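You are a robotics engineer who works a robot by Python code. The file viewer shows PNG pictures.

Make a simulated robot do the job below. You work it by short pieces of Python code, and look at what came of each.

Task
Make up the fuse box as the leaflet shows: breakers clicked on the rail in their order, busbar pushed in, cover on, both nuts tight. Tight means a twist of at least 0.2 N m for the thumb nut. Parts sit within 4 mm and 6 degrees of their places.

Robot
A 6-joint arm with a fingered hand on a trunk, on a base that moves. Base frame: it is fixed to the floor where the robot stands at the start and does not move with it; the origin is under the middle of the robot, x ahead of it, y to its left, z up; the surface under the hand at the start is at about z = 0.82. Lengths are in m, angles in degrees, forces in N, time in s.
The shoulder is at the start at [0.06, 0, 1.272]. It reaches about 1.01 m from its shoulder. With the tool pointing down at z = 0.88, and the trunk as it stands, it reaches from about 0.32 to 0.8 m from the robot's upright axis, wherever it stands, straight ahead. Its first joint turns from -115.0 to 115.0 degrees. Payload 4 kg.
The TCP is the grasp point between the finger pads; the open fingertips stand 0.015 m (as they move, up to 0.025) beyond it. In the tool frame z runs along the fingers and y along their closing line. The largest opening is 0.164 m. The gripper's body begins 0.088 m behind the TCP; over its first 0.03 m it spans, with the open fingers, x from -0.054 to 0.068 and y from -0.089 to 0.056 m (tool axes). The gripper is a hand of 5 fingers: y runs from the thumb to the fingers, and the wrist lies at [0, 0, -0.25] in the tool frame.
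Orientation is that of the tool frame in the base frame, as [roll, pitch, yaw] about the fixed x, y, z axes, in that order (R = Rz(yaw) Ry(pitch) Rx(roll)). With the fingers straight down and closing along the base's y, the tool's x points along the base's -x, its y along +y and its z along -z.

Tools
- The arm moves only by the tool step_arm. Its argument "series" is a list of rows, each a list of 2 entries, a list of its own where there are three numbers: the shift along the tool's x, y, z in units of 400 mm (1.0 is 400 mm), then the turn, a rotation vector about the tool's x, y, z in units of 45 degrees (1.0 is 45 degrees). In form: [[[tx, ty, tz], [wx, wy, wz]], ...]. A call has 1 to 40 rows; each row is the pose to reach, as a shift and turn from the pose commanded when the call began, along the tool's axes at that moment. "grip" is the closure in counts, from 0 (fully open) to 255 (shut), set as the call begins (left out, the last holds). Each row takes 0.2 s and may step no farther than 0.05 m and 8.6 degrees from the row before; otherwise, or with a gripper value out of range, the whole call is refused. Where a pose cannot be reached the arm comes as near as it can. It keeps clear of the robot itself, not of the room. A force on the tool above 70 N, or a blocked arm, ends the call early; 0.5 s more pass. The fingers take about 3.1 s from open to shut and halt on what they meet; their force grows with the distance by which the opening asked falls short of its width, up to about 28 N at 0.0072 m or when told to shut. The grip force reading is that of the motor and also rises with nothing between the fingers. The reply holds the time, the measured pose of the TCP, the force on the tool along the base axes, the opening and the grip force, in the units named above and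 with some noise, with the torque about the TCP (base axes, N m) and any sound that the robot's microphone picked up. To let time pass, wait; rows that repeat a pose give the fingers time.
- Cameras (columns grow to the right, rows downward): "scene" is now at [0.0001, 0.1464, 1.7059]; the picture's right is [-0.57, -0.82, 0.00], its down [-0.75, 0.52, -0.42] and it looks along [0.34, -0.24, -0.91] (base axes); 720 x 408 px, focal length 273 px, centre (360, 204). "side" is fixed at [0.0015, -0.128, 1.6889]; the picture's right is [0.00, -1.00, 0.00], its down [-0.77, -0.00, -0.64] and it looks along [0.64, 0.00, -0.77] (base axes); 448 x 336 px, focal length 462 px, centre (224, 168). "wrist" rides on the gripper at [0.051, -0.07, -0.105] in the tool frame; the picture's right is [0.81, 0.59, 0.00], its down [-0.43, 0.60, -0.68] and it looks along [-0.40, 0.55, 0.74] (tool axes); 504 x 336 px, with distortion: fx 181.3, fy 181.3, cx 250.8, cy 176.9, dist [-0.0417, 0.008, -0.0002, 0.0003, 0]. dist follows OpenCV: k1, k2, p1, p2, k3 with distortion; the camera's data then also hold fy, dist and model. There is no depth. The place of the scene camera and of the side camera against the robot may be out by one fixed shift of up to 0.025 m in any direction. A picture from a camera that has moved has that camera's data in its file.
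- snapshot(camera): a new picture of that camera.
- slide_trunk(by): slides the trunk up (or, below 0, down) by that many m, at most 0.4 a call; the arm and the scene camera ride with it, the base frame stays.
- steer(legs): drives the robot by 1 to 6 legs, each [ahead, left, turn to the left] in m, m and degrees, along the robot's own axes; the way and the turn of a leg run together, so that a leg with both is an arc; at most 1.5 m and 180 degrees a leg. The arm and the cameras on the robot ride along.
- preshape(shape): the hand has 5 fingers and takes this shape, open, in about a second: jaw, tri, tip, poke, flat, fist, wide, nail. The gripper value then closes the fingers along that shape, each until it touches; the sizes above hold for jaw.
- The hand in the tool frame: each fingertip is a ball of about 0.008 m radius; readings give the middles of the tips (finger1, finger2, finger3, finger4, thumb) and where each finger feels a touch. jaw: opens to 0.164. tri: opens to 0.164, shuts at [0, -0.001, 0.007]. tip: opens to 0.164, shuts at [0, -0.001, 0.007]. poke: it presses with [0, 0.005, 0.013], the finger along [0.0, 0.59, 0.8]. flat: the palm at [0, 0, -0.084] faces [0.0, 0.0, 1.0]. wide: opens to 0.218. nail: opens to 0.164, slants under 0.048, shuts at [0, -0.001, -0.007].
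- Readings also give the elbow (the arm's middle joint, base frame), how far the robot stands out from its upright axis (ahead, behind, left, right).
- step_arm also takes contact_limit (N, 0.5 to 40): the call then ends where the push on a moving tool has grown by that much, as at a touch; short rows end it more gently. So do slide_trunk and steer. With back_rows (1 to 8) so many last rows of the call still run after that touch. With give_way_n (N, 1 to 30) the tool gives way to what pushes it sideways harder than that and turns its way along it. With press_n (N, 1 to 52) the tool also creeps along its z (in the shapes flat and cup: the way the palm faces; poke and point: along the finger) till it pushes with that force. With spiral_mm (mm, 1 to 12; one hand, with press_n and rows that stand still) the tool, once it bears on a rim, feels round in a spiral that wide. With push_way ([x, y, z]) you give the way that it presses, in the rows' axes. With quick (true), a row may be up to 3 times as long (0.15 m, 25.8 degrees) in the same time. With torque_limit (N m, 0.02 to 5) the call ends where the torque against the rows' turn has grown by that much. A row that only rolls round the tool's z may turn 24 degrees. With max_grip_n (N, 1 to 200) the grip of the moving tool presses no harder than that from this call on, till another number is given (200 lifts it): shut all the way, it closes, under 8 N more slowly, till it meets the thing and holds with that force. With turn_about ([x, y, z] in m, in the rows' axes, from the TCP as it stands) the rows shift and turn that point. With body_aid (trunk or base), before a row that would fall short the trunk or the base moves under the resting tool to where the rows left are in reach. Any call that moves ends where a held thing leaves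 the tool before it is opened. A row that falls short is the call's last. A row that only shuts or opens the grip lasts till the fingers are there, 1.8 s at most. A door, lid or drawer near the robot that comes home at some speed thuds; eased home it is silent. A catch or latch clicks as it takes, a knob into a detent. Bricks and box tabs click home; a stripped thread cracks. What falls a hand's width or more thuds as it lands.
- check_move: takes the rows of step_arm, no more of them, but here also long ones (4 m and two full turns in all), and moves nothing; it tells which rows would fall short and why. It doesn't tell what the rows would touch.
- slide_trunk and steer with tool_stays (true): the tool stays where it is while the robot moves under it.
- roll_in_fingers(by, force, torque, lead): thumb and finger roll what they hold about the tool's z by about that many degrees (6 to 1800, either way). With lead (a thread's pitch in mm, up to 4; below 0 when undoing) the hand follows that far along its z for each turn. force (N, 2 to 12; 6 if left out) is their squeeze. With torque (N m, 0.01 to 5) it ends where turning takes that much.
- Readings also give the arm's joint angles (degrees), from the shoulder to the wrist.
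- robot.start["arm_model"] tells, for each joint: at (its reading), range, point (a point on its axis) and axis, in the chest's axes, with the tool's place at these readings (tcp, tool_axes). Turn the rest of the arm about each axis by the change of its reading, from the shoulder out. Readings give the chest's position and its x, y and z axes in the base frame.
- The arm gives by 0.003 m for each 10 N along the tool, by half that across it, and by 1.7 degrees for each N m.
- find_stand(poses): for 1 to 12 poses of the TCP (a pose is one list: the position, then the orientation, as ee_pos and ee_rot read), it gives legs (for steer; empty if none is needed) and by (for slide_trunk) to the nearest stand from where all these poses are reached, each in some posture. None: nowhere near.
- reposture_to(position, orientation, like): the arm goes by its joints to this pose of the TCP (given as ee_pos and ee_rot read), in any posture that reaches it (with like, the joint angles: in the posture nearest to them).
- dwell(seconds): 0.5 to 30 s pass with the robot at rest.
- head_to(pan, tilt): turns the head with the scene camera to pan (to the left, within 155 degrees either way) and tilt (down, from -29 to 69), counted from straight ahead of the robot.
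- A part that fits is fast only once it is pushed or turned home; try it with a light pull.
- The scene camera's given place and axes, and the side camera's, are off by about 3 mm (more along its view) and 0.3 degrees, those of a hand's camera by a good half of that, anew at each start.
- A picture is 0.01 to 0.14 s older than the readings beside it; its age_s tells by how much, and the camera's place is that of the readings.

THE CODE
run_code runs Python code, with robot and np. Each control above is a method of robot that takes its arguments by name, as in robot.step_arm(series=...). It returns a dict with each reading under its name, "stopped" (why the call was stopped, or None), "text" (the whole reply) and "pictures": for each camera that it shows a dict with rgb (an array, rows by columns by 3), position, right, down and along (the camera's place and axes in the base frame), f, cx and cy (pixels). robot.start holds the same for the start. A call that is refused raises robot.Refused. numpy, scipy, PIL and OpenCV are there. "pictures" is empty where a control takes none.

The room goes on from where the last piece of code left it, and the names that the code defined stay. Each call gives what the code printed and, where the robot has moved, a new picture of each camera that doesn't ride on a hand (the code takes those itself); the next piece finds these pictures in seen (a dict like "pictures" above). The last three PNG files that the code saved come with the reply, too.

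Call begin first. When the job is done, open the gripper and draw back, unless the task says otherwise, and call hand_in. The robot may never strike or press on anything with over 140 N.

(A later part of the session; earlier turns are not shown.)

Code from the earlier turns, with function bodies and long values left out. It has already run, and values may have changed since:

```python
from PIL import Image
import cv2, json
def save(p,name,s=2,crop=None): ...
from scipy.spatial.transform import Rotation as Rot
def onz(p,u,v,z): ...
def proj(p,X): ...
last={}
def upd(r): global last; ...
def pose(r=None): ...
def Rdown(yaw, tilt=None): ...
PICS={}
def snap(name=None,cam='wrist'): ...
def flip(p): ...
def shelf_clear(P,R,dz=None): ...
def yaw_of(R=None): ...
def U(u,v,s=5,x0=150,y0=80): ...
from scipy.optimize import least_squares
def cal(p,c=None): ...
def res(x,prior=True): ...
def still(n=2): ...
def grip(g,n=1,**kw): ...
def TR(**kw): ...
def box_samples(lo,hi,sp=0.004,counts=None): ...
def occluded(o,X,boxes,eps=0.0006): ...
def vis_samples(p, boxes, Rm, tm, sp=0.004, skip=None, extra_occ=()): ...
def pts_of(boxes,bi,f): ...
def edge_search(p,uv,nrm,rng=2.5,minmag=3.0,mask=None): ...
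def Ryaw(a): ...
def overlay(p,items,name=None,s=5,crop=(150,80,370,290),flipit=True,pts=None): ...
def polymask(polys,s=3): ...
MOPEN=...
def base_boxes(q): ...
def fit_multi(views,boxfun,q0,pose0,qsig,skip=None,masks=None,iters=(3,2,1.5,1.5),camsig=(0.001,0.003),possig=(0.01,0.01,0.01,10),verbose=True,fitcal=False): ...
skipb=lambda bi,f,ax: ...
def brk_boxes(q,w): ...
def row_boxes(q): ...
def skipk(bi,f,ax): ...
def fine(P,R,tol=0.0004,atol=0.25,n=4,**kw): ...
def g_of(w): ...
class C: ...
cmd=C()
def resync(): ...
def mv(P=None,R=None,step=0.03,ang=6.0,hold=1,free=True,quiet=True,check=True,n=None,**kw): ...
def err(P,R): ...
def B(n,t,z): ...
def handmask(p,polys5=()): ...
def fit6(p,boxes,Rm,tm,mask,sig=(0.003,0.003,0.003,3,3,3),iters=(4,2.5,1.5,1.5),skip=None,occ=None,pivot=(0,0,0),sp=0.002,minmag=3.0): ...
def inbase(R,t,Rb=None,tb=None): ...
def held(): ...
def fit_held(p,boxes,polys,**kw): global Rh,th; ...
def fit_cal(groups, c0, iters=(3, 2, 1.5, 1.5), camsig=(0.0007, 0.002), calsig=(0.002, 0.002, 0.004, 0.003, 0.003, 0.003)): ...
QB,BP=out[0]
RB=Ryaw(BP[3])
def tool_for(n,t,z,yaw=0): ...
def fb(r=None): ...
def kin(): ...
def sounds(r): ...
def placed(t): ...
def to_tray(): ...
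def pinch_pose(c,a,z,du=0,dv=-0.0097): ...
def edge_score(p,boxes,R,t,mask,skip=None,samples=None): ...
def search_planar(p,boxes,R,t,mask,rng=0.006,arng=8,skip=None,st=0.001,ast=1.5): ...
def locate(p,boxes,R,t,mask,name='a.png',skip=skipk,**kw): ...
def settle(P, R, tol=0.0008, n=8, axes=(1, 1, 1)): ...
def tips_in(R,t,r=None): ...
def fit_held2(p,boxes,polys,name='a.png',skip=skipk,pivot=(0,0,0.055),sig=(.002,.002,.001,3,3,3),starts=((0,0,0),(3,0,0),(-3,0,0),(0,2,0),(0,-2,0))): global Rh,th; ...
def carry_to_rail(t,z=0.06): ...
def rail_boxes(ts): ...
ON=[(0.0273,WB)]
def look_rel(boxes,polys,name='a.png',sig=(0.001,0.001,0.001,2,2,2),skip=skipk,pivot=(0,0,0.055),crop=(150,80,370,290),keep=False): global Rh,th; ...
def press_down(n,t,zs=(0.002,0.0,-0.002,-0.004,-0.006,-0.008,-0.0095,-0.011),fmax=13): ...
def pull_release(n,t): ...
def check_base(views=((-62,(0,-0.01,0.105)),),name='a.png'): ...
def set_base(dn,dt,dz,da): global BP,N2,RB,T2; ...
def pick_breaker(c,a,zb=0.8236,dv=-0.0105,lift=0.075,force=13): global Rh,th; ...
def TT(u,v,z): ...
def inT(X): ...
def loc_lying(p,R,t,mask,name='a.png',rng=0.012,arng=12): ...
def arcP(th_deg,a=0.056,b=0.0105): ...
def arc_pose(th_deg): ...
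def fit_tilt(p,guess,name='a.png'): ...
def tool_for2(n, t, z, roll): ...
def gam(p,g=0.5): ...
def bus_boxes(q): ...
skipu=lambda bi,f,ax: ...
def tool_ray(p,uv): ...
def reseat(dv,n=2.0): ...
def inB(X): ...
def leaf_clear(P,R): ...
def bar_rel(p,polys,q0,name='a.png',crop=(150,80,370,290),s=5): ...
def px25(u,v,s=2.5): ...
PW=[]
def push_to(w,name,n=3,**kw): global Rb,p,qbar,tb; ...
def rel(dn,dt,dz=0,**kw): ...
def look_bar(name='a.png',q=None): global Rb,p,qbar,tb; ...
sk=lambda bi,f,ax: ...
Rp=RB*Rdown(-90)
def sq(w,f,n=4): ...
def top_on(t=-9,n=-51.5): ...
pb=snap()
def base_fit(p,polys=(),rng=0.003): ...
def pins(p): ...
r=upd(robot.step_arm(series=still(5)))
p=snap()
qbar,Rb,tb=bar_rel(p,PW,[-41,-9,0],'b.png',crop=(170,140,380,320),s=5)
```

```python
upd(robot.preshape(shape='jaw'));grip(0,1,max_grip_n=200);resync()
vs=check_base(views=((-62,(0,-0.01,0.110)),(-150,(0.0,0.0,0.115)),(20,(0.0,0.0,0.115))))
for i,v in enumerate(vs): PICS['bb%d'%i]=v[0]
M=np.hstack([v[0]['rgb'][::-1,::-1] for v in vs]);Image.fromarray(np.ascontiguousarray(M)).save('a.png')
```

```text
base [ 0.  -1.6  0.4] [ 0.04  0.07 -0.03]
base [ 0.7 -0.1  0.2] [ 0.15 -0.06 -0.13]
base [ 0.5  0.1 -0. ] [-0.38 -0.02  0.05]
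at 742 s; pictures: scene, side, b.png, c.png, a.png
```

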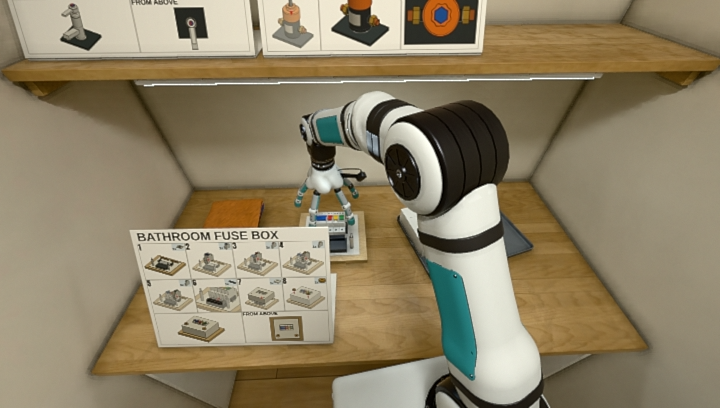

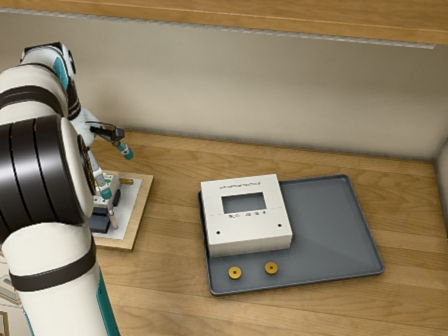

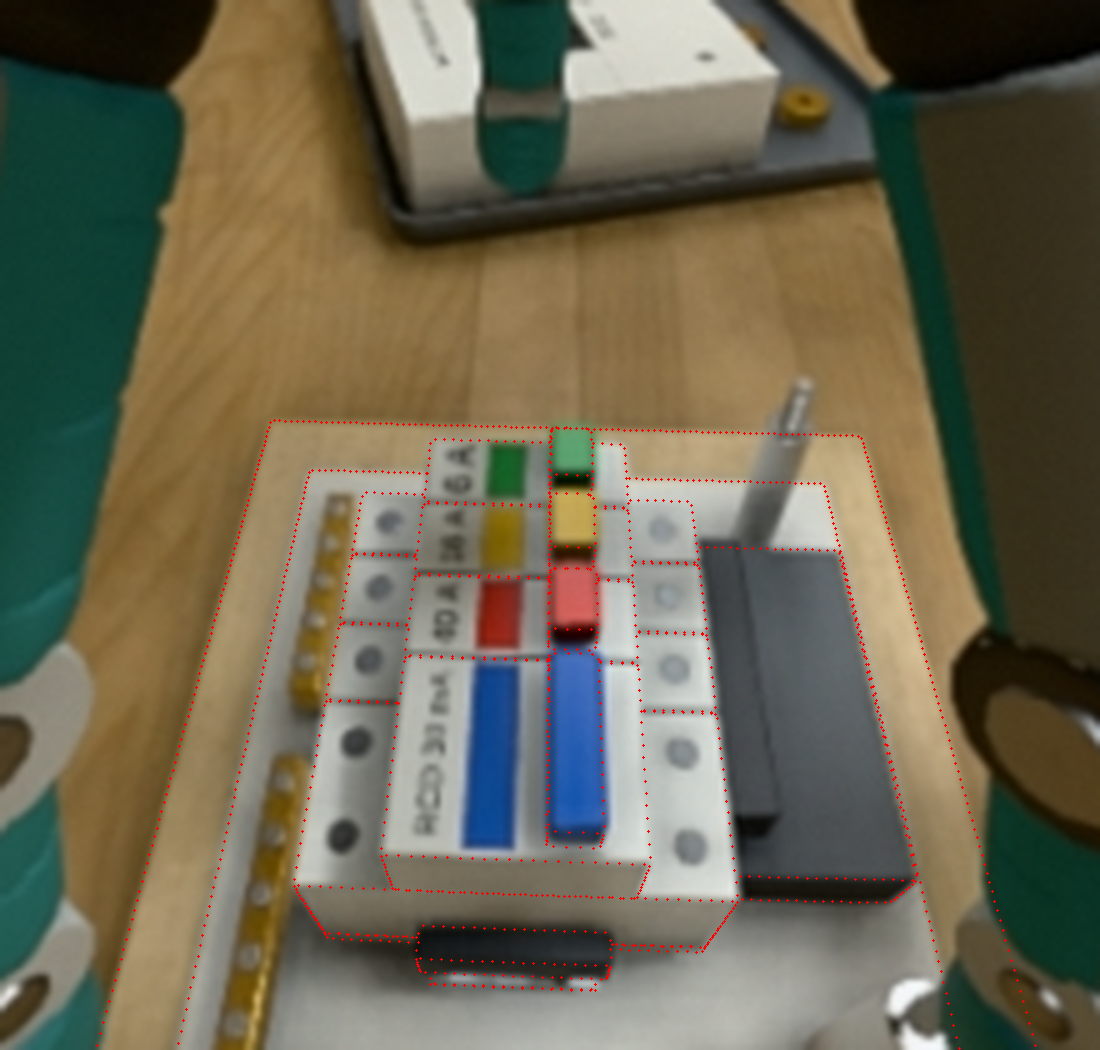

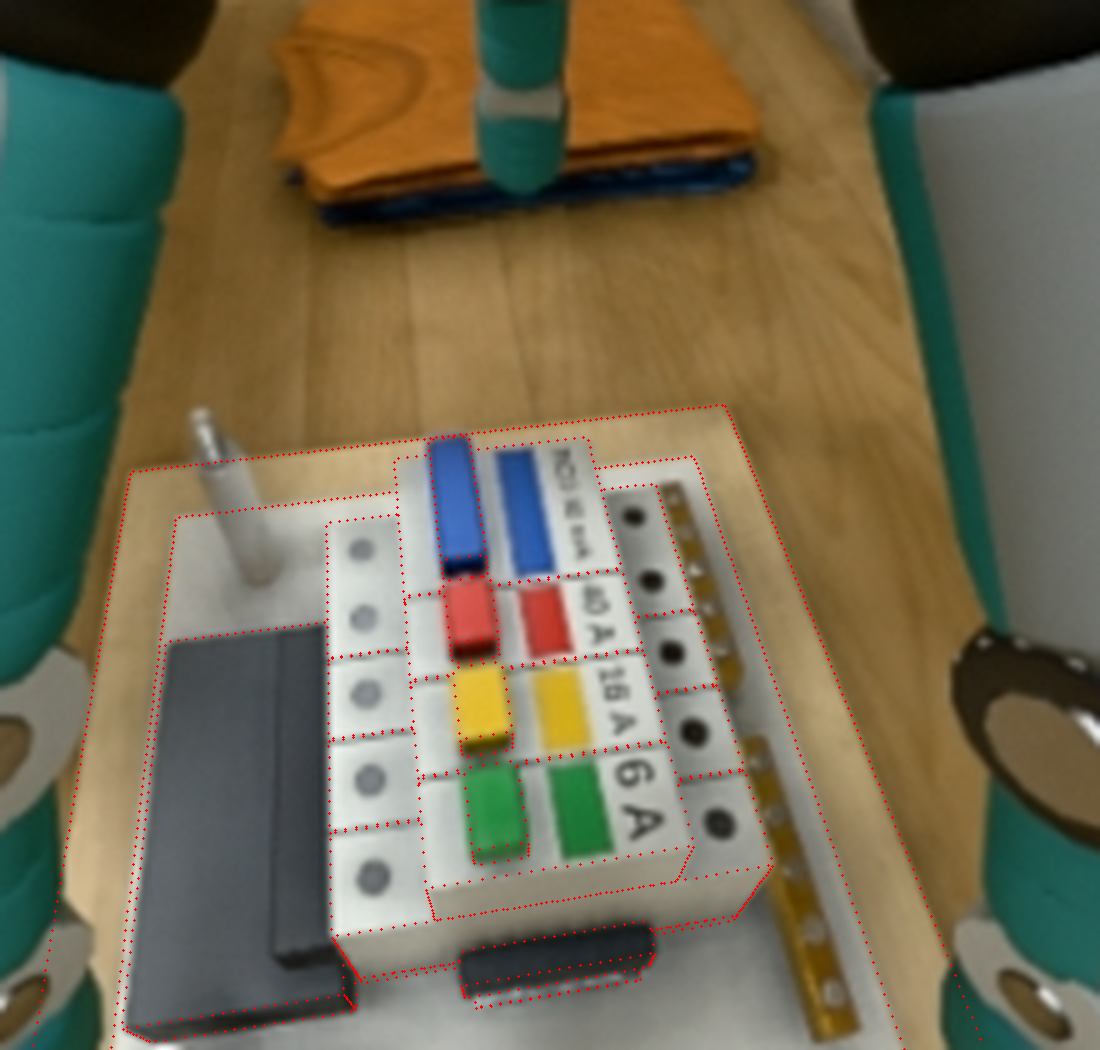

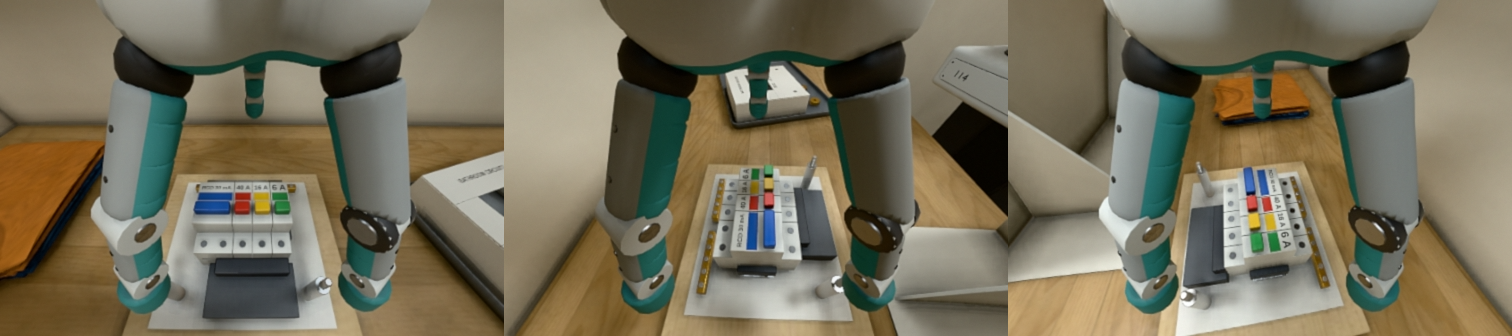

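```python
set_base(0.0005,-0.0006,0.0002,0);print(BP)
CC=np.array([0.560,-0.152,0.879])
views=[]
for i,(yaw,d) in enumerate(((25,(0,-0.02,0.095)),(-50,(-0.02,0,0.095)),(-140,(0,0.02,0.095)),(-225,(0.01,0,0.095)))):
    mv(CC+d,Rdown(yaw),hold=3);p=snap('c%d'%i);views.append(p);print(pose()[0],last['joint_angles'] if 'joint_angles' in last else '')
ims=[v['rgb'][::-1,::-1] for v in views]
M=np.vstack([np.hstack(ims[:2]),np.hstack(ims[2:])])
Image.fromarray(np.ascontiguousarray(M)).resize((1512,1008),Image.LANCZOS).save('a.png')
```

```text
[ 0.6058  0.1775  0.8462 -7.7824]
[ 0.5592 -0.1701  0.9722] 
[ 0.5388 -0.1529  0.9746] 
[ 0.5602 -0.1318  0.974 ] 
[ 0.5708 -0.153   0.9735]
at 757 s; pictures: scene, side, a.png
```

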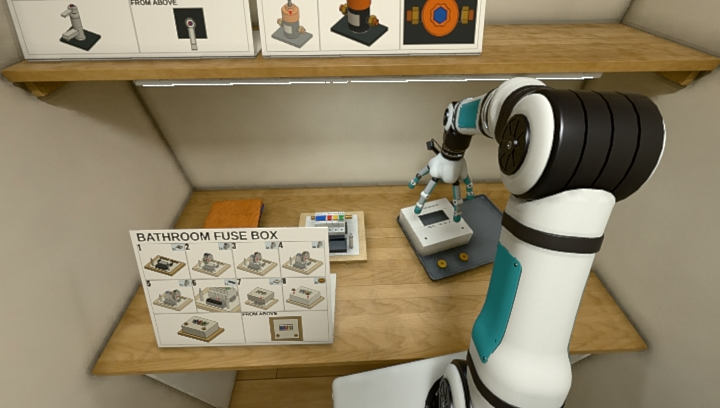

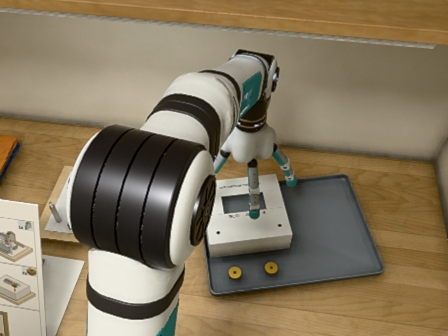

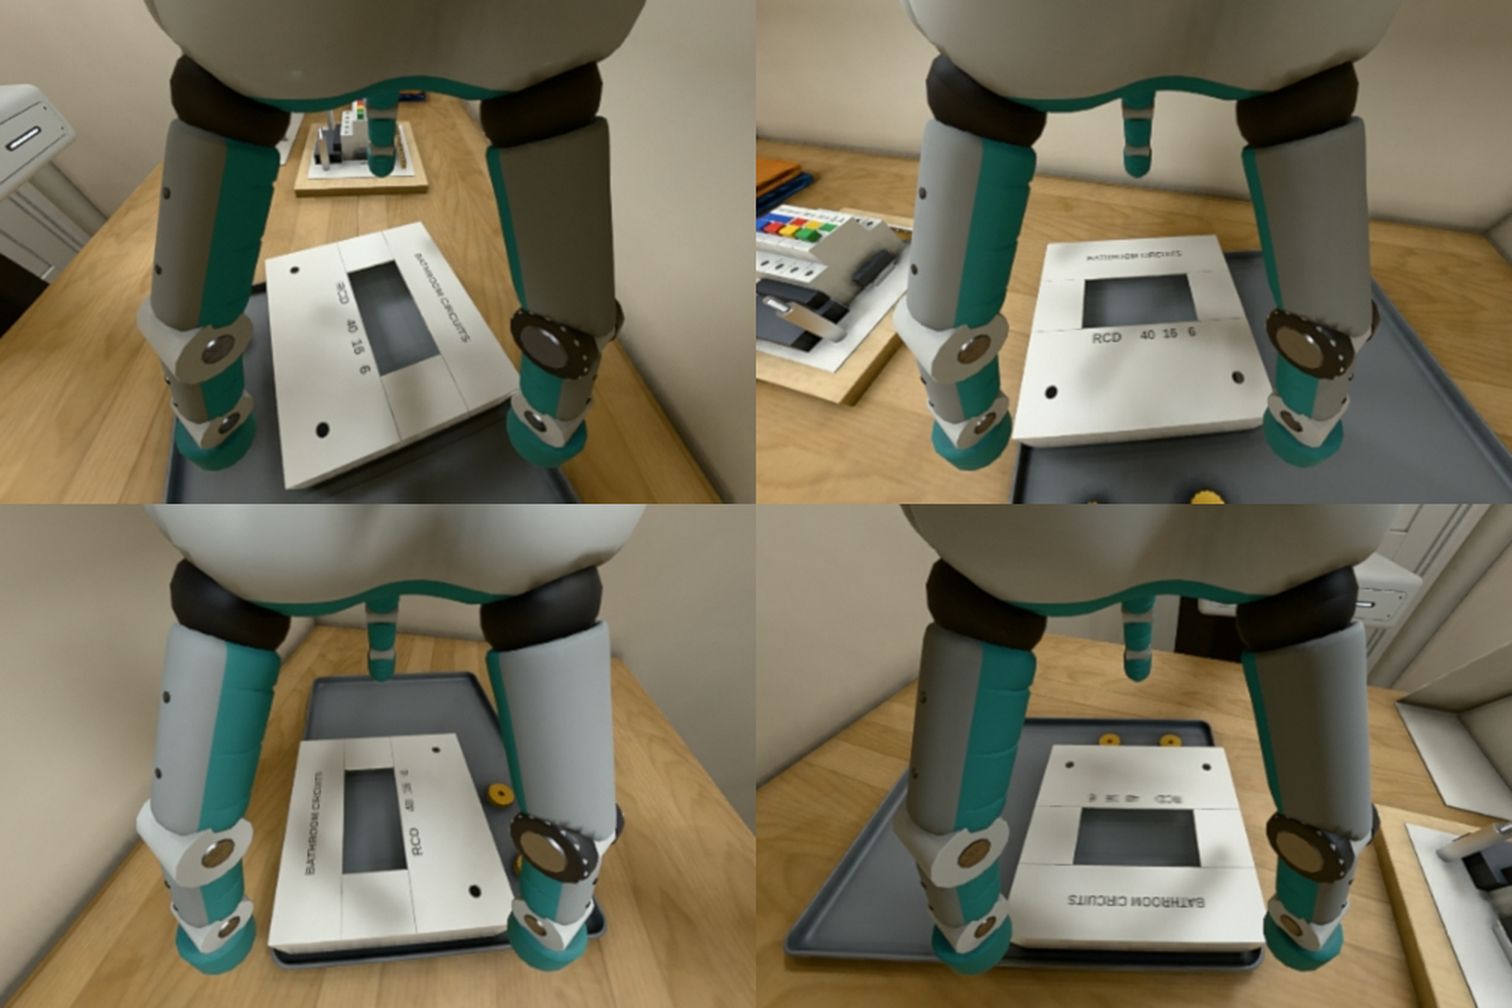

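```python
def q2px(u,v,i):
    u=u-756*(i%2);v=v-504*(i//2);return np.array([503,335])-np.array([(u+.5)/1.5-.5,(v+.5)/1.5-.5])
obs={'FL':{0:(266,258),1:(1013,438),3:(1222,746)},'FR':{0:(285,488),2:(456,733),3:(1053,745)},'BL':{0:(420,222),1:(1047,243),2:(269,946)},'BR':{1:(1215,235),2:(301,741)},
'hL':{0:(294,270),1:(1051,392),2:(475,891),3:(1206,767)},'hR':{0:(322,429),1:(1238,377),2:(436,750),3:(1069,765)},
'wFL':{0:(346,271),1:(1081,328),2:(407,870),3:(1194,808)},'wBR':{0:(440,355),1:(1191,272),2:(344,770),3:(1072,865)}}
def tri2(os):
    A=np.zeros((3,3));b=np.zeros(3)
    for c,uv in os:
        X0=onz(c,*uv,0.8);o=np.array(c['position']);d=X0-o;d/=np.linalg.norm(d);M=np.eye(3)-np.outer(d,d);A+=M;b+=M@o
    return np.linalg.solve(A,b)
PT3={k:tri2([(cal(views[i]),q2px(*uv,i)) for i,uv in o.items()]) for k,o in obs.items()}
for k,v in PT3.items(): print(k,v)
```

```text
FL [ 0.4685 -0.083   0.8811]
FR [ 0.4903 -0.2498  0.8766]
BL [ 0.6259 -0.0577  0.8765]
BR [ 0.6495 -0.2261  0.8779]
hL [ 0.4947 -0.0982  0.8773]
hR [ 0.5131 -0.2253  0.8773]
wFL [ 0.5409 -0.109   0.8784]
wBR [ 0.6002 -0.1959  0.8766]
at 757 s; pictures: none, as the robot has not moved
```

```python
def cover_segs(q,full=False):
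    xf,xb,hw,H,wx,wy=q[:6]
    C=[(xf,hw),(xf,-hw),(xb,-hw),(xb,hw)];W=[(-wx,wy),(-wx,-wy),(wx,-wy),(wx,wy)];S=[]
    for L in (C,W):
        for i in range(4): S.append(((*L[i],0),(*L[(i+1)%4],0)))
    if full:
        for i in range(4): S.append(((*C[i],-H),(*C[(i+1)%4],-H)))
        for i in range(4): S.append(((*C[i],0),(*C[i],-H)))
    return np.array(S,float)
def seg_vis(c,R,t,q):
    o=R.inv().apply(np.array(c['position'])-t);xf,xb,hw=q[:3]
    face=[o[0]<xf-0.01,o[1]<-hw-0.01,o[0]>xb+0.01,o[1]>hw+0.01]
    return [True]*8+face+[face[i] or face[i-1] for i in range(4)]
def seg_pts(S,vis,sp=0.003):
    idx=[];f=[]
    for i,(a,b) in enumerate(S):
        if not vis[i]: continue
        n=max(int(np.linalg.norm(b-a)/sp),2)
        for s in (np.arange(1,n)/n): idx.append(i);f.append(s)
    return np.array(idx),np.array(f)[:,None]
def fit_segs(views,masks,q0,R0,t0,qsig,psig,full=False,iters=(4,2.5,1.5,1.5),camsig=(0.001,0.003),use=None):
    nv=len(views);nq=len(q0);x0=np.r_[q0,np.zeros(6),np.zeros(6*nv)];sig=np.r_[np.broadcast_to(qsig,(nq,)),psig,np.tile([camsig[0]]*3+[camsig[1]]*3,nv)];x=x0.copy()
    base=[cal(v) for v in views]
    def un(x):
        cs=[]
        for i,b in enumerate(base):
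            b2=dict(b);b2['calibrated']=False;cs.append(cal(b2,x[nq+6+6*i:nq+12+6*i]))
        return x[:nq],R0*Rot.from_rotvec(x[nq+3:nq+6],degrees=True),t0+R0.apply(x[nq:nq+3]),cs
    for rng in iters:
        q,R,t,cs=un(x);S=cover_segs(q,full);ob=[]
        for i,c in enumerate(cs):
            vis=seg_vis(c,R,t,q)
            if use is not None: vis=[v and (k in use) for k,v in enumerate(vis)]
            idx,f=seg_pts(S,vis);X=S[idx,0]*(1-f)+S[idx,1]*f;D=S[idx,1]-S[idx,0];D/=np.linalg.norm(D,axis=1)[:,None]
            Xw=R.apply(X)+t;fr=((Xw-np.array(c['position']))@np.array(c['along']))>0.03
            idx,f,X,D=idx[fr],f[fr],X[fr],D[fr]
            uv=proj(c,R.apply(X)+t);d=proj(c,R.apply(X+D*0.001)+t)-uv;d/=np.linalg.norm(d,axis=1)[:,None];n=np.stack([-d[:,1],d[:,0]],1)
            e,ok,mag=edge_search(views[i],uv,n,rng,mask=masks[i]);ob.append((idx[ok],f[ok],n[ok],e[ok],np.clip(mag[ok]/20,0.2,1)))
        def rs(y):
            q,R,t,cs=un(x0+y*sig);S=cover_segs(q,full)
            r=np.concatenate([((proj(c,R.apply(S[i,0]*(1-f)+S[i,1]*f)+t)-e)*n).sum(1)*w/0.3 for c,(i,f,n,e,w) in zip(cs,ob)])
            return np.r_[np.sign(r)*np.sqrt(np.log1p(r*r)),y*1.5]
        s=least_squares(rs,(x-x0)/sig,max_nfev=15);x=x0+s.x*sig
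    q,R,t,cs=un(x);return q,R,t,cs,[len(o[0]) for o in ob],np.std(s.fun)
def draw_cover(c,q,R,t,full=True,extra=None):
    S=cover_segs(q,full);idx,f=seg_pts(S,seg_vis(c,R,t,q),0.004);X=R.apply(S[idx,0]*(1-f)+S[idx,1]*f)+t
    return X[((X-np.array(c['position']))@np.array(c['along']))>0.03]
QC=np.array([-0.092,0.068,0.085,0.054,0.023,0.047]);Rc=Ryaw(8.6);tc=(PT3['wFL']+PT3['wBR'])/2
QC,Rc,tc,cs,n,rms=fit_segs(views,[MOPEN]*4,QC,Rc,tc,0.005,[.005,.005,.003,.3,.3,3],full=False)
print(QC*1000,Rc.as_euler('xyz',degrees=True),tc,n,rms)
for k in('hL','hR'):
    o=[]
    for i,uv in obs[k].items():
        u0=q2px(*uv,i);im=views[i]['rgb'].astype(float).mean(2);x0,y0=np.round(u0).astype(int);w=im[y0-8:y0+9,x0-8:x0+9];w=np.clip(np.median(w)*0.85-w,0,None)
        yy,xx=np.mgrid[y0-8:y0+9,x0-8:x0+9];u=((xx*w).sum()/w.sum(),(yy*w).sum()/w.sum())
        o.append(Rc.inv().apply(onz(cs[i],*u,tc[2])-tc)[:2]*1000)
    print(k,np.round(o,1).tolist(),np.mean(o,0))
overlay(cs[0],[],'a.png',s=4,crop=(130,120,400,336),pts=draw_cover(cs[0],QC,Rc,tc))
overlay(cs[1],[],'b.png',s=4,crop=(130,120,400,336),pts=draw_cover(cs[1],QC,Rc,tc));
```

```text
[-91.9977  68.0452  85.0815  54.      23.1819  46.0125] [-0.0808  0.046   8.215 ] [ 0.5704 -0.152   0.8782] [292, 283, 290, 278] 0.4993136633451201
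hL [[-67.0, 63.8], [-67.1, 64.1], [-66.9, 64.1], [-66.9, 64.2]] [-66.9626  64.0494]
hR [[-66.9, -64.2], [-67.1, -64.0], [-67.0, -63.7], [-67.2, -64.0]] [-67.0412 -63.9606]
at 757 s; pictures: a.png, b.png
```

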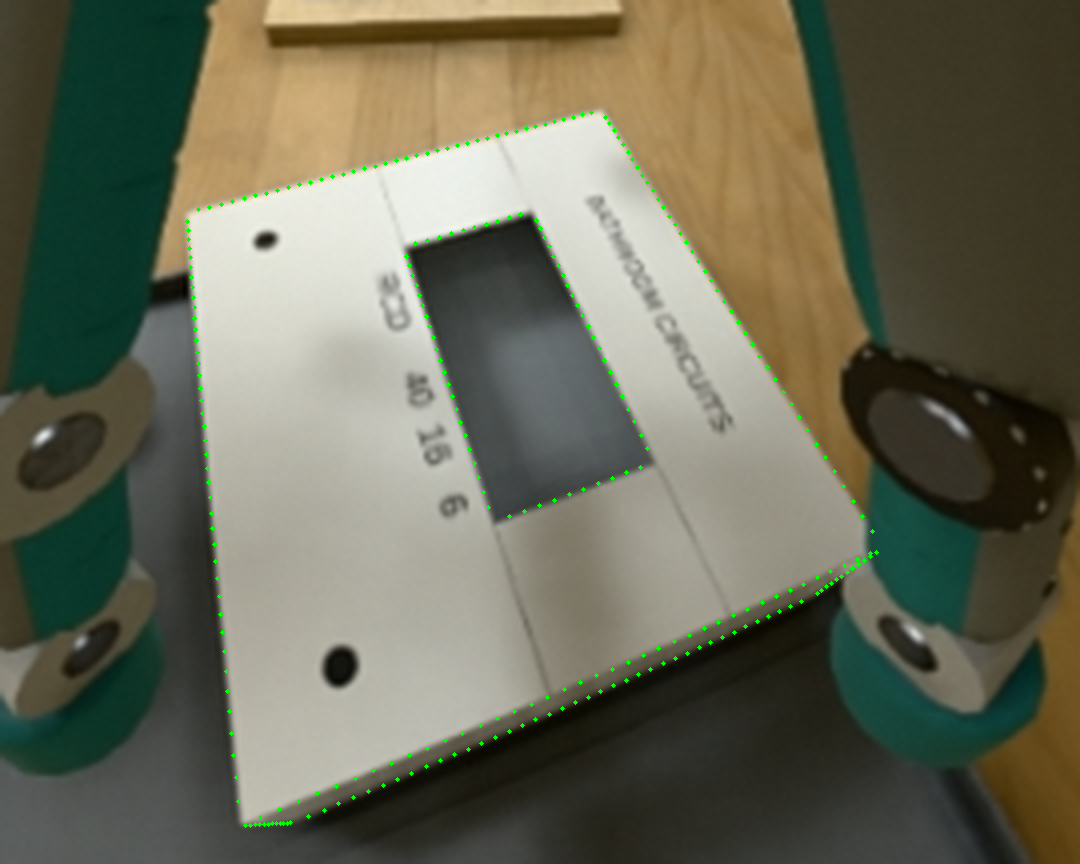

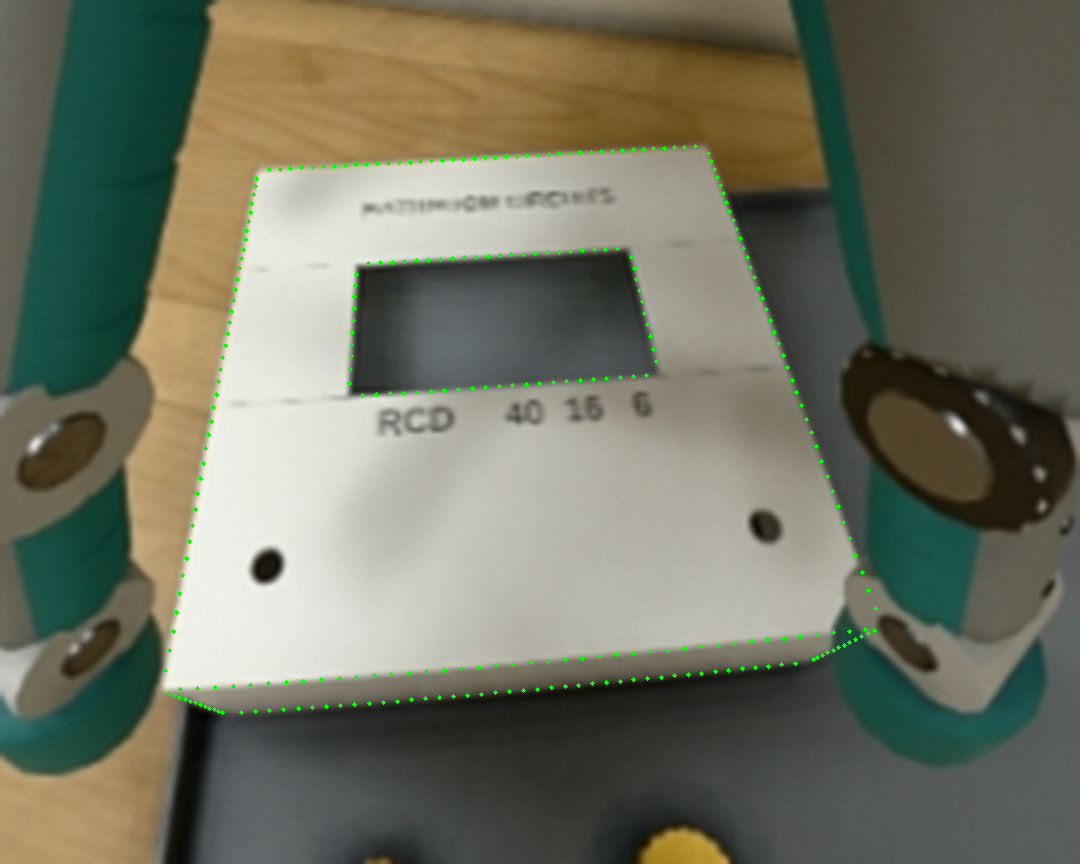

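```python
Rc=Ryaw(8.215)
Rgc=Rc*Rdown(-90)
Pc=tc+Rc.apply([-0.003,0,0])
mv(Pc+[0,0,0.06],Rgc,hold=2)
r=upd(robot.preshape(shape='wide'));resync();print(r['gripper_width'],r['fingertips'])
for g in (20,35,50):
    r=grip(g,2);print(g,r['gripper_width'],r['fingertips'])
    if g==35:
        p=snap();save(p['rgb'][::-1,::-1],'a.png',2.5)
        ps=snap(None,'side');save(ps['rgb'],'b.png',6,(160,90,330,260))
```

```text
0.2176 [[0.1119, -0.0355, -0.0111], [0.0692, 0.0941, -0.0098], [-0.0695, 0.095, -0.0096], [-0.1125, -0.0364, -0.0106], [-0.0001, -0.1174, -0.0126]]
20 0.2004 [[0.1024, -0.0331, -0.0048], [0.0621, 0.0868, -0.005], [-0.0635, 0.088, -0.0047], [-0.1019, -0.0336, -0.0048], [0.0, -0.1073, -0.0066]]
35 0.1858 [[0.0951, -0.0303, -0.0005], [0.059, 0.0808, -0.0004], [-0.0577, 0.0799, 0.0011], [-0.0953, -0.0306, 0.0001], [-0.0003, -0.1011, 0.0006]]
50 0.1726 [[0.0911, -0.0302, 0.0043], [0.0562, 0.0764, 0.004], [-0.0563, 0.0771, 0.0035], [-0.09, -0.0292, 0.004], [-0.0004, -0.0956, 0.0027]]
at 766 s; pictures: scene, side, a.png, b.png
```

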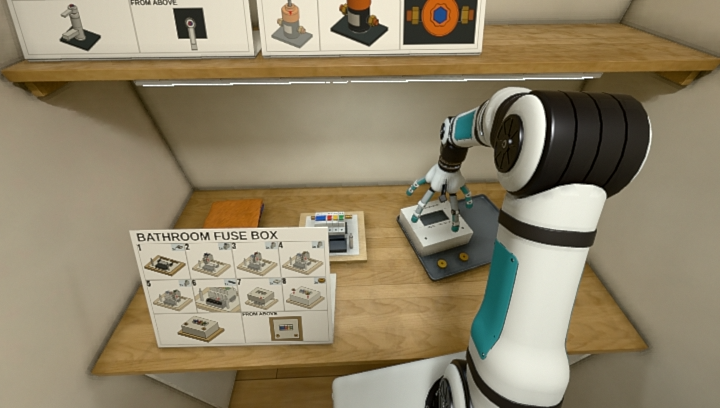

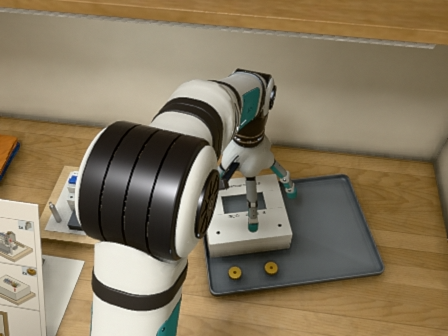

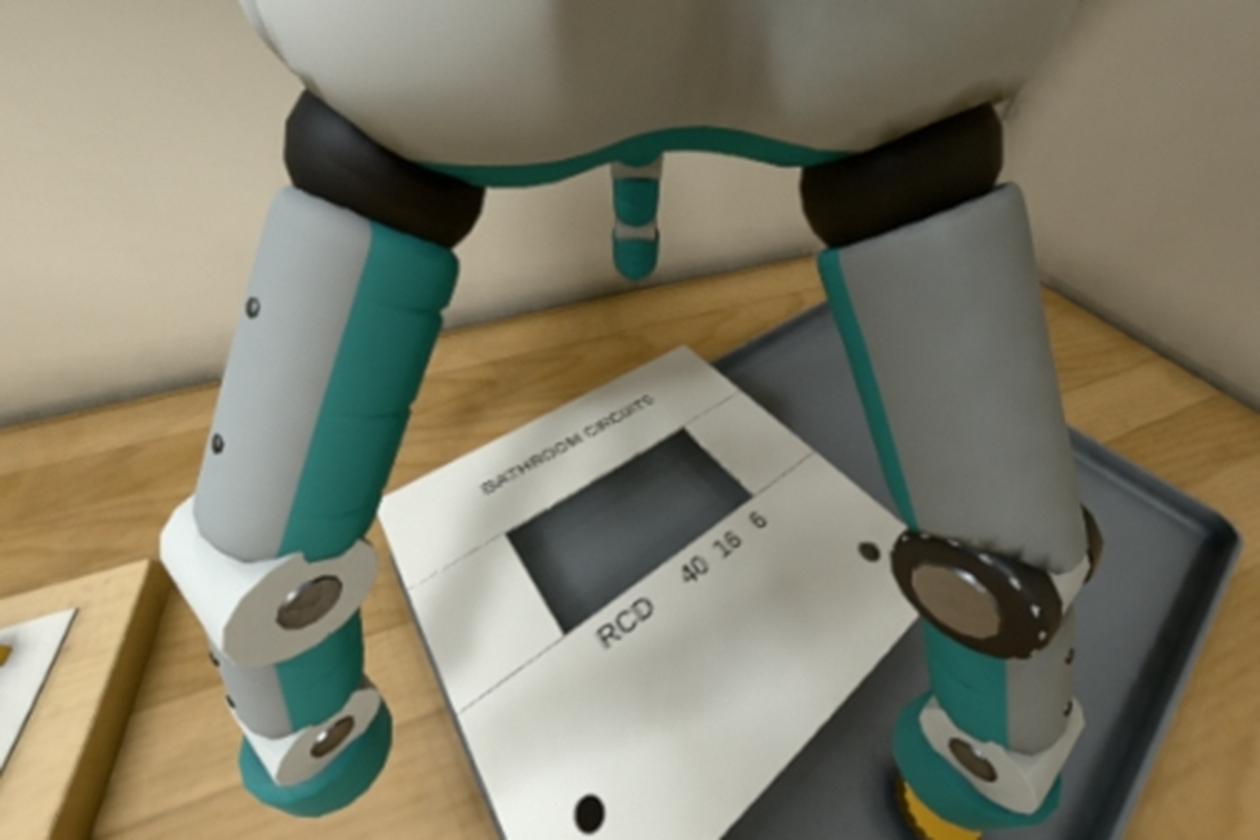

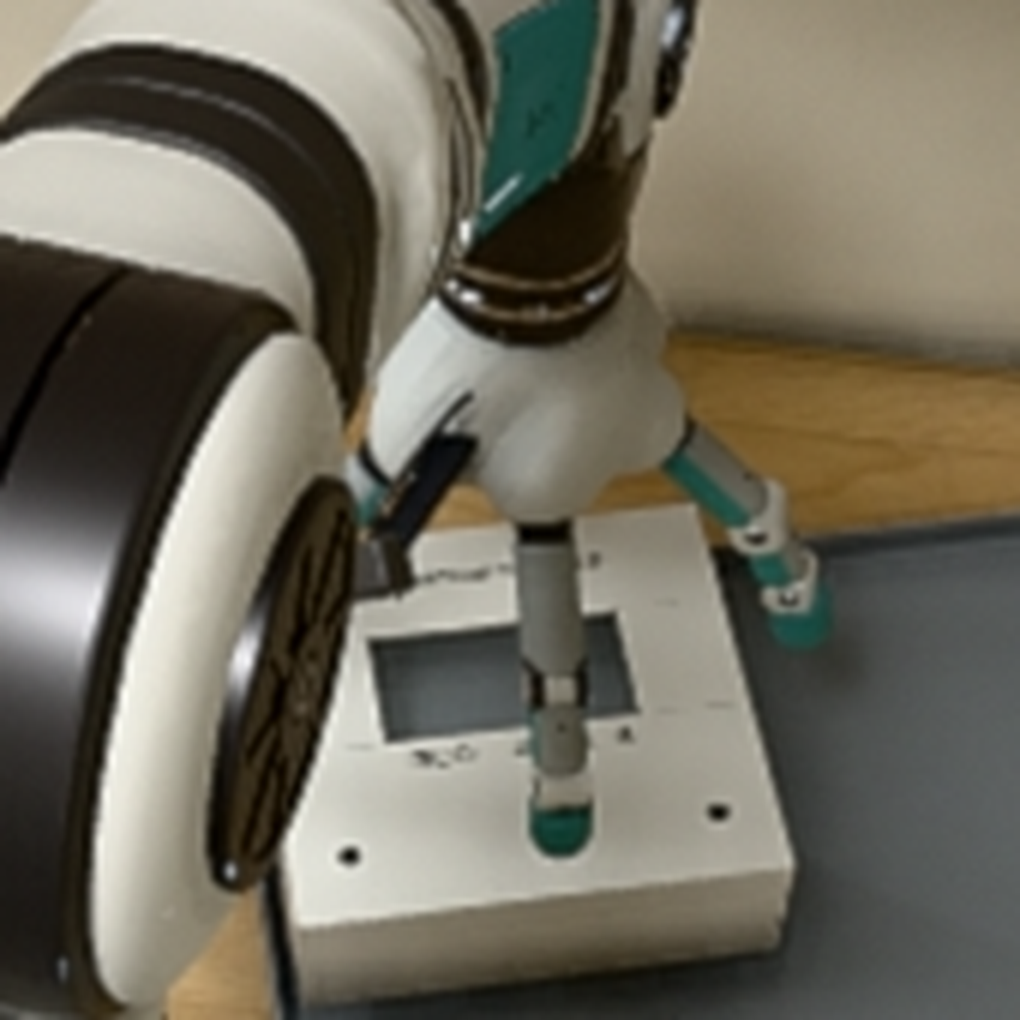

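```python
grip(12,2)
mv(Pc+[0,0,0.02],Rgc,step=0.01,hold=2)
p=snap();q,R2,t2,cs,n,rms=fit_segs([p],[MOPEN],QC,Rc,tc,1e-5,[.003,.003,.0005,.1,.1,2],camsig=(1e-5,1e-3));print(t2-tc,R2.as_euler('xyz',degrees=True),n,rms)
print(tips_in(Rc,tc))
mv(Pc+[0,0,-0.006],Rgc,step=0.005,hold=2)
print(tips_in(Rc,tc),last['ft_force'])
r=grip(34,3,max_grip_n=6);print(r['gripper_width'],r.get('touch'),r['ft_force'])
r=grip(70,6,max_grip_n=6);print(r['text'])
print(tips_in(Rc,tc))
P,R=pose();print([None if t is None else np.round(Rc.inv().apply(P+R.apply(t)-tc)*1000,1).tolist() for t in r['touch']])
p=snap();save(p['rgb'][::-1,::-1],'a.png',2.5)
```

```text
[-0.0011 -0.0004  0.0005] [-0.1254 -0.1198  8.0983] [163] 0.6507222571634784
[[ -36.6  106.5   28.2]
 [  88.4   66.1   29. ]
 [  88.5  -64.3   28.1]
 [ -38.6 -107.    29.6]
 [-115.     0.6   30.2]]
[[ -36.1  105.9   -0.2]
 [  88.8   65.6    0.6]
 [  88.9  -64.8   -0.3]
 [ -38.2 -107.6    1.2]
 [-114.6   -0.     1.8]] [1.2, -0.4, -0.4]
0.1875 None [0.5, -0.1, -0.4]
clock: 774.1
ee_pos: [0.5673, -0.153, 0.8717]
ee_rot: [179.8, 0.1, 98.1]
ft_force: [1.0, 1.1, 2.8]
mean force: [0.73, -0.05, 2.08]
ft_torque: [0.02, -0.08, 0.05]
gripper_width: 0.1787
finger_force: 5.6
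shape: wide
fingertips: [[0.0939, -0.0291, 0.0022], [0.0563, 0.0768, 0.0034], [-0.0564, 0.0775, 0.0024], [-0.0923, -0.0303, 0.0017], [-0.0002, -0.0968, 0.002]]
touch: [[0.0848, -0.0291, -0.0065], [0.054, 0.0703, -0.0067], [-0.0551, 0.0693, -0.0065], [-0.0855, -0.0292, -0.007], [-0.0004, -0.0898, -0.0073]]
joint angles: [16.8, 28.2, 0.0, 103.8, 0.0, 47.7, -24.9]
elbow: [0.2507, -0.0577, 1.3654]
joints allow a turn about the tool's z of: [190.0, -140.0]
trunk travel left (down, up): [-0.601, 0.389]
robot x, y, heading: [0.0011, 0.0008, -0.2]
stands out: [0.664, 0.308, 0.308, 0.308]
chest position: [0.002, -0.0004, 1.0723]
chest axes: [[1.0, 0.0, -0.0015], [0.0, 1.0, -0.0003], [0.0015, 0.0003, 1.0]]
head pan, tilt: [-10.0, 44.9]
[[ -32.1   93.4   -9. ]
 [  73.7   55.6   -9.8]
 [  74.2  -57.1   -8.6]
 [ -33.7  -92.8   -8.2]
 [-100.    -0.6   -8.9]]
[[-32.2, 84.3, -0.3], [67.2, 53.3, 0.3], [65.9, -55.8, 0.3], [-32.6, -86.0, 0.5], [-93.0, -0.8, 0.5]]
at 774 s; pictures: scene, side, a.png
```

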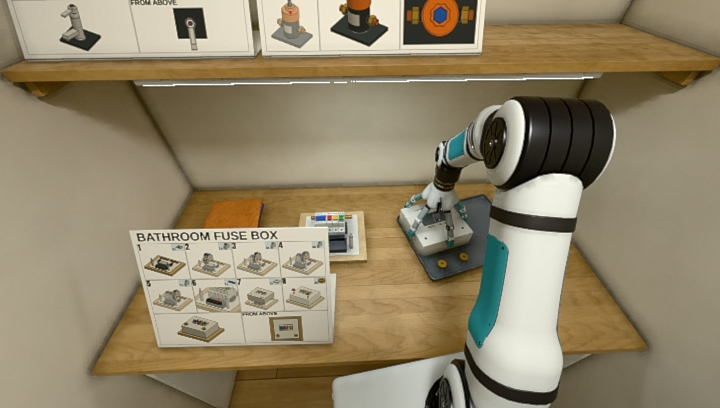

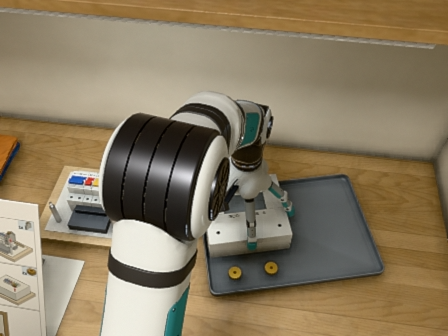

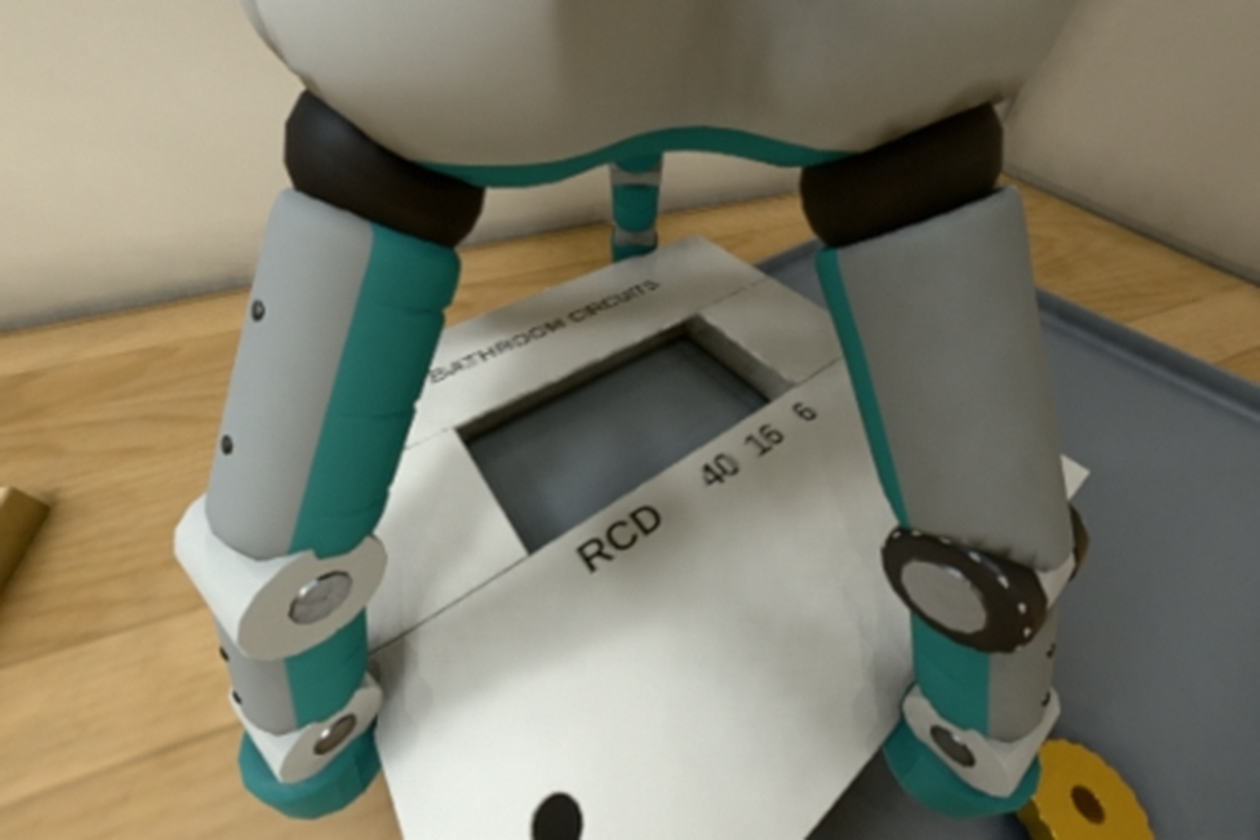

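```python
def cover_mask(p):
    m=handmask(p);f=m[::-1,::-1].astype(np.uint8).copy()
    for pl in ([(270,60),(490,200),(395,560),(395,790),(300,840),(220,780),(160,530)],[(790,190),(1010,80),(1110,540),(1060,780),(960,840),(870,760),(865,540)],[(605,130),(665,130),(665,265),(605,275)]):
        cv2.fillPoly(f,[np.round(np.array(pl)/2.5).astype(np.int32)],1)
    return f[::-1,::-1].astype(bool)
def fit_cover(p,R0,t0,psig=(.002,.002,.001,1,1,2),name=None,iters=(3,2,1.5)):
    q,R2,t2,cs,n,rms=fit_segs([p],[cover_mask(p)],QC,R0,t0,1e-6,psig,camsig=(1e-6,1e-6),iters=iters)
    if name: overlay(cs[0],[],name,s=2.5,crop=(0,0,504,336),pts=draw_cover(cs[0],QC,R2,t2,False))
    return R2,t2,n,rms
r=grip(90,4,max_grip_n=14);print(r['gripper_width'],r['finger_force'],r['ft_force'])
p=snap();R2,t2,n,rms=fit_cover(p,Rc,tc,psig=(.002,.002,.0005,.1,.1,2));print(t2-tc,R2.as_euler('xyz',degrees=True),n,rms)
P,R=p['ee'];Rh=R.inv()*R2;th=R.inv().apply(t2-P);print(th*1000,Rh.as_euler('xyz',degrees=True))
mv(cmd.P+[0,0,0.012],step=0.003,hold=3,free=False);r=upd(robot.step_arm(series=still(4)));print(r['text'])
p=snap();R2,t2,n,rms=fit_cover(p,*held(),name='a.png');P,R=p['ee'];print(R.inv().apply(t2-P)*1000,(R.inv()*R2).as_euler('xyz',degrees=True),n,rms)
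```

```text
0.1768 13.8 [1.9, 0.0, 2.5]
[ 0.001   0.0001 -0.0002] [-0.1547 -0.0954  8.1791] [133] 0.8005877215479326
[ 0.324   3.9612 -6.0657] [-179.9548   -0.0047   90.0212]
clock: 778.0
ee_pos: [0.5674, -0.151, 0.8837]
ee_rot: [179.8, -0.3, 98.2]
ft_force: [-0.6, -0.2, -3.5]
mean force: [0.0, -0.03, -3.43]
ft_torque: [0.0, -0.07, -0.01]
gripper_width: 0.1789
finger_force: 14.0
shape: wide
fingertips: [[0.0911, -0.0307, 0.0023], [0.0551, 0.0753, 0.0036], [-0.0551, 0.0754, 0.0039], [-0.0907, -0.0298, 0.002], [-0.0003, -0.0968, 0.0033]]
touch: [[0.0851, -0.0289, -0.0058], [0.0534, 0.0686, -0.0058], [-0.0544, 0.0687, -0.0054], [-0.0852, -0.0287, -0.006], [-0.0005, -0.0912, -0.006]]
joint angles: [16.9, 27.2, 0.0, 103.5, 0.5, 49.3, -25.4]
elbow: [0.2489, -0.0574, 1.3675]
joints allow a turn about the tool's z of: [190.0, -140.0]
trunk travel left (down, up): [-0.601, 0.389]
robot x, y, heading: [0.0011, 0.0008, -0.2]
stands out: [0.662, 0.308, 0.308, 0.308]
chest position: [0.0023, -0.0005, 1.0723]
chest axes: [[1.0, 0.0, -0.0017], [0.0, 1.0, -0.0002], [0.0017, 0.0002, 1.0]]
head pan, tilt: [-10.0, 44.9]
[-0.4934  3.0969 -4.7945] [-179.9609    0.3188   90.122 ] [134] 0.6719975222169449
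at 778 s; pictures: scene, side, a.png
```

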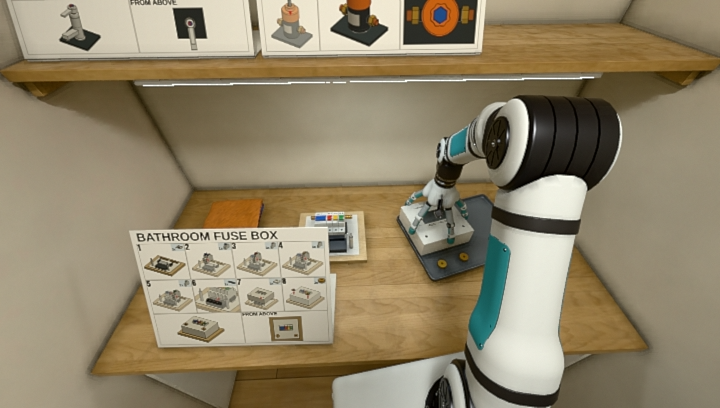

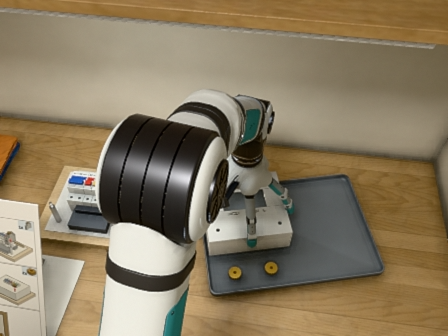

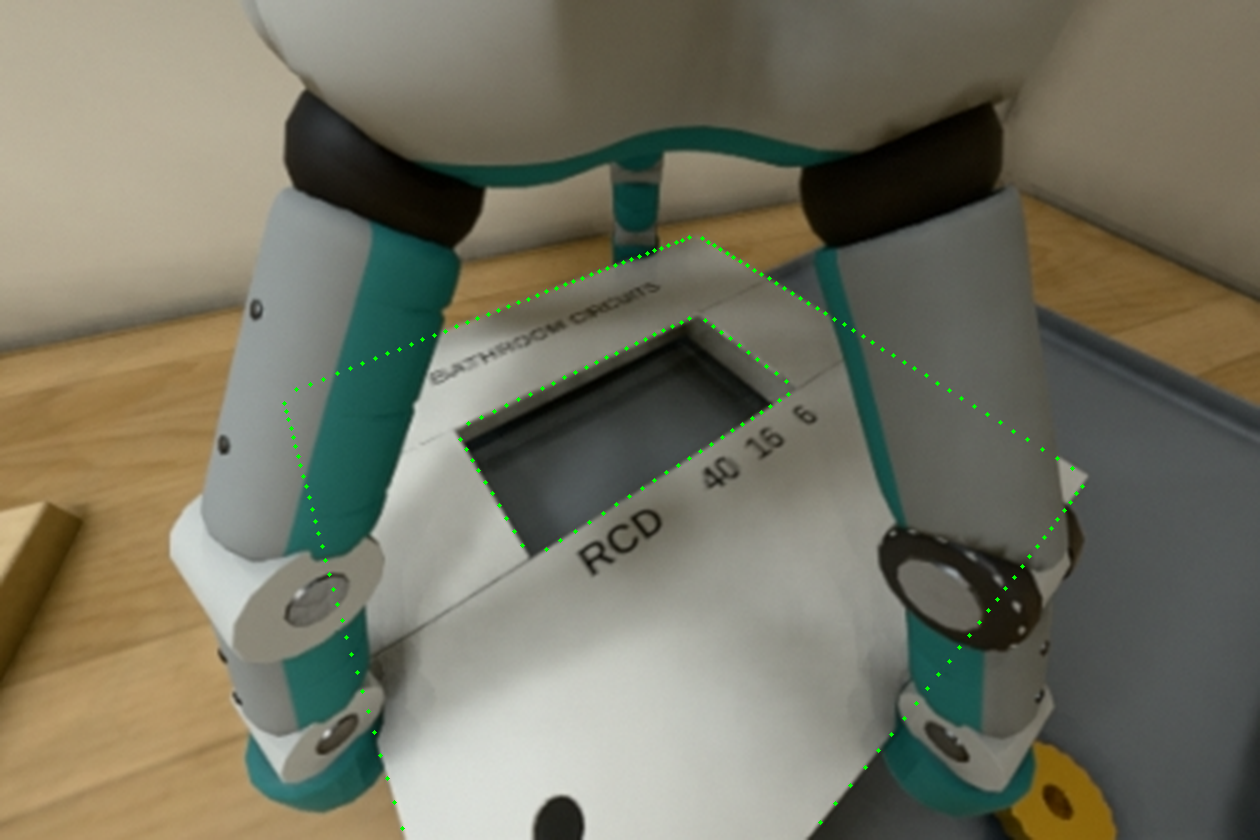

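```python
def upd_held(p=None,name=None):
    global Rh,th
    p=p or snap();R2,t2,n,rms=fit_cover(p,*held(),name=name,psig=(.001,.001,.001,.5,.5,1));P,R=p['ee'];Rh=R.inv()*R2;th=R.inv().apply(t2-P)
    print('held',np.round(th*1000,1),np.round(Rh.as_euler('xyz',degrees=True),2),n,round(rms,2));return p
upd_held(p)
r=grip(100,3,max_grip_n=17);upd_held();upd(robot.dwell(seconds=4));upd_held();print(last['touch'],last['finger_force'])
Pb,Rb_=tool_for(0,0,0.134);print(Pb,shelf_clear(Pb,Rb_),leaf_clear(Pb,Rb_),shelf_clear(np.r_[cmd.P[:2],Pb[2]],cmd.R))
mv(np.r_[cmd.P[:2],Pb[2]],step=0.012,hold=1)
upd_held()
ps=snap(None,'side');save(ps['rgb'],'b.png',5,(140,80,330,280))
```

```text
held [-0.5  3.1 -4.8] [-179.97    0.3    90.12] [134] 0.69
held [-0.3  3.2 -4.7] [-179.86    0.25   90.1 ] [134] 0.63
held [-0.1  3.5 -4.7] [-179.93    0.39   90.05] [135] 0.63
[[0.0857, -0.0281, -0.0065], [0.0546, 0.0693, -0.0059], [-0.0541, 0.0708, -0.0044], [-0.0857, -0.0294, -0.0054], [0.0001, -0.0897, -0.0065]] 17.4
[0.6023 0.1781 0.9756] 0.025 62.4 0.017
held [ 0.1  2.9 -3.1] [-179.6     0.36   90.11] [131] 0.6
at 785 s; pictures: scene, side, b.png
```

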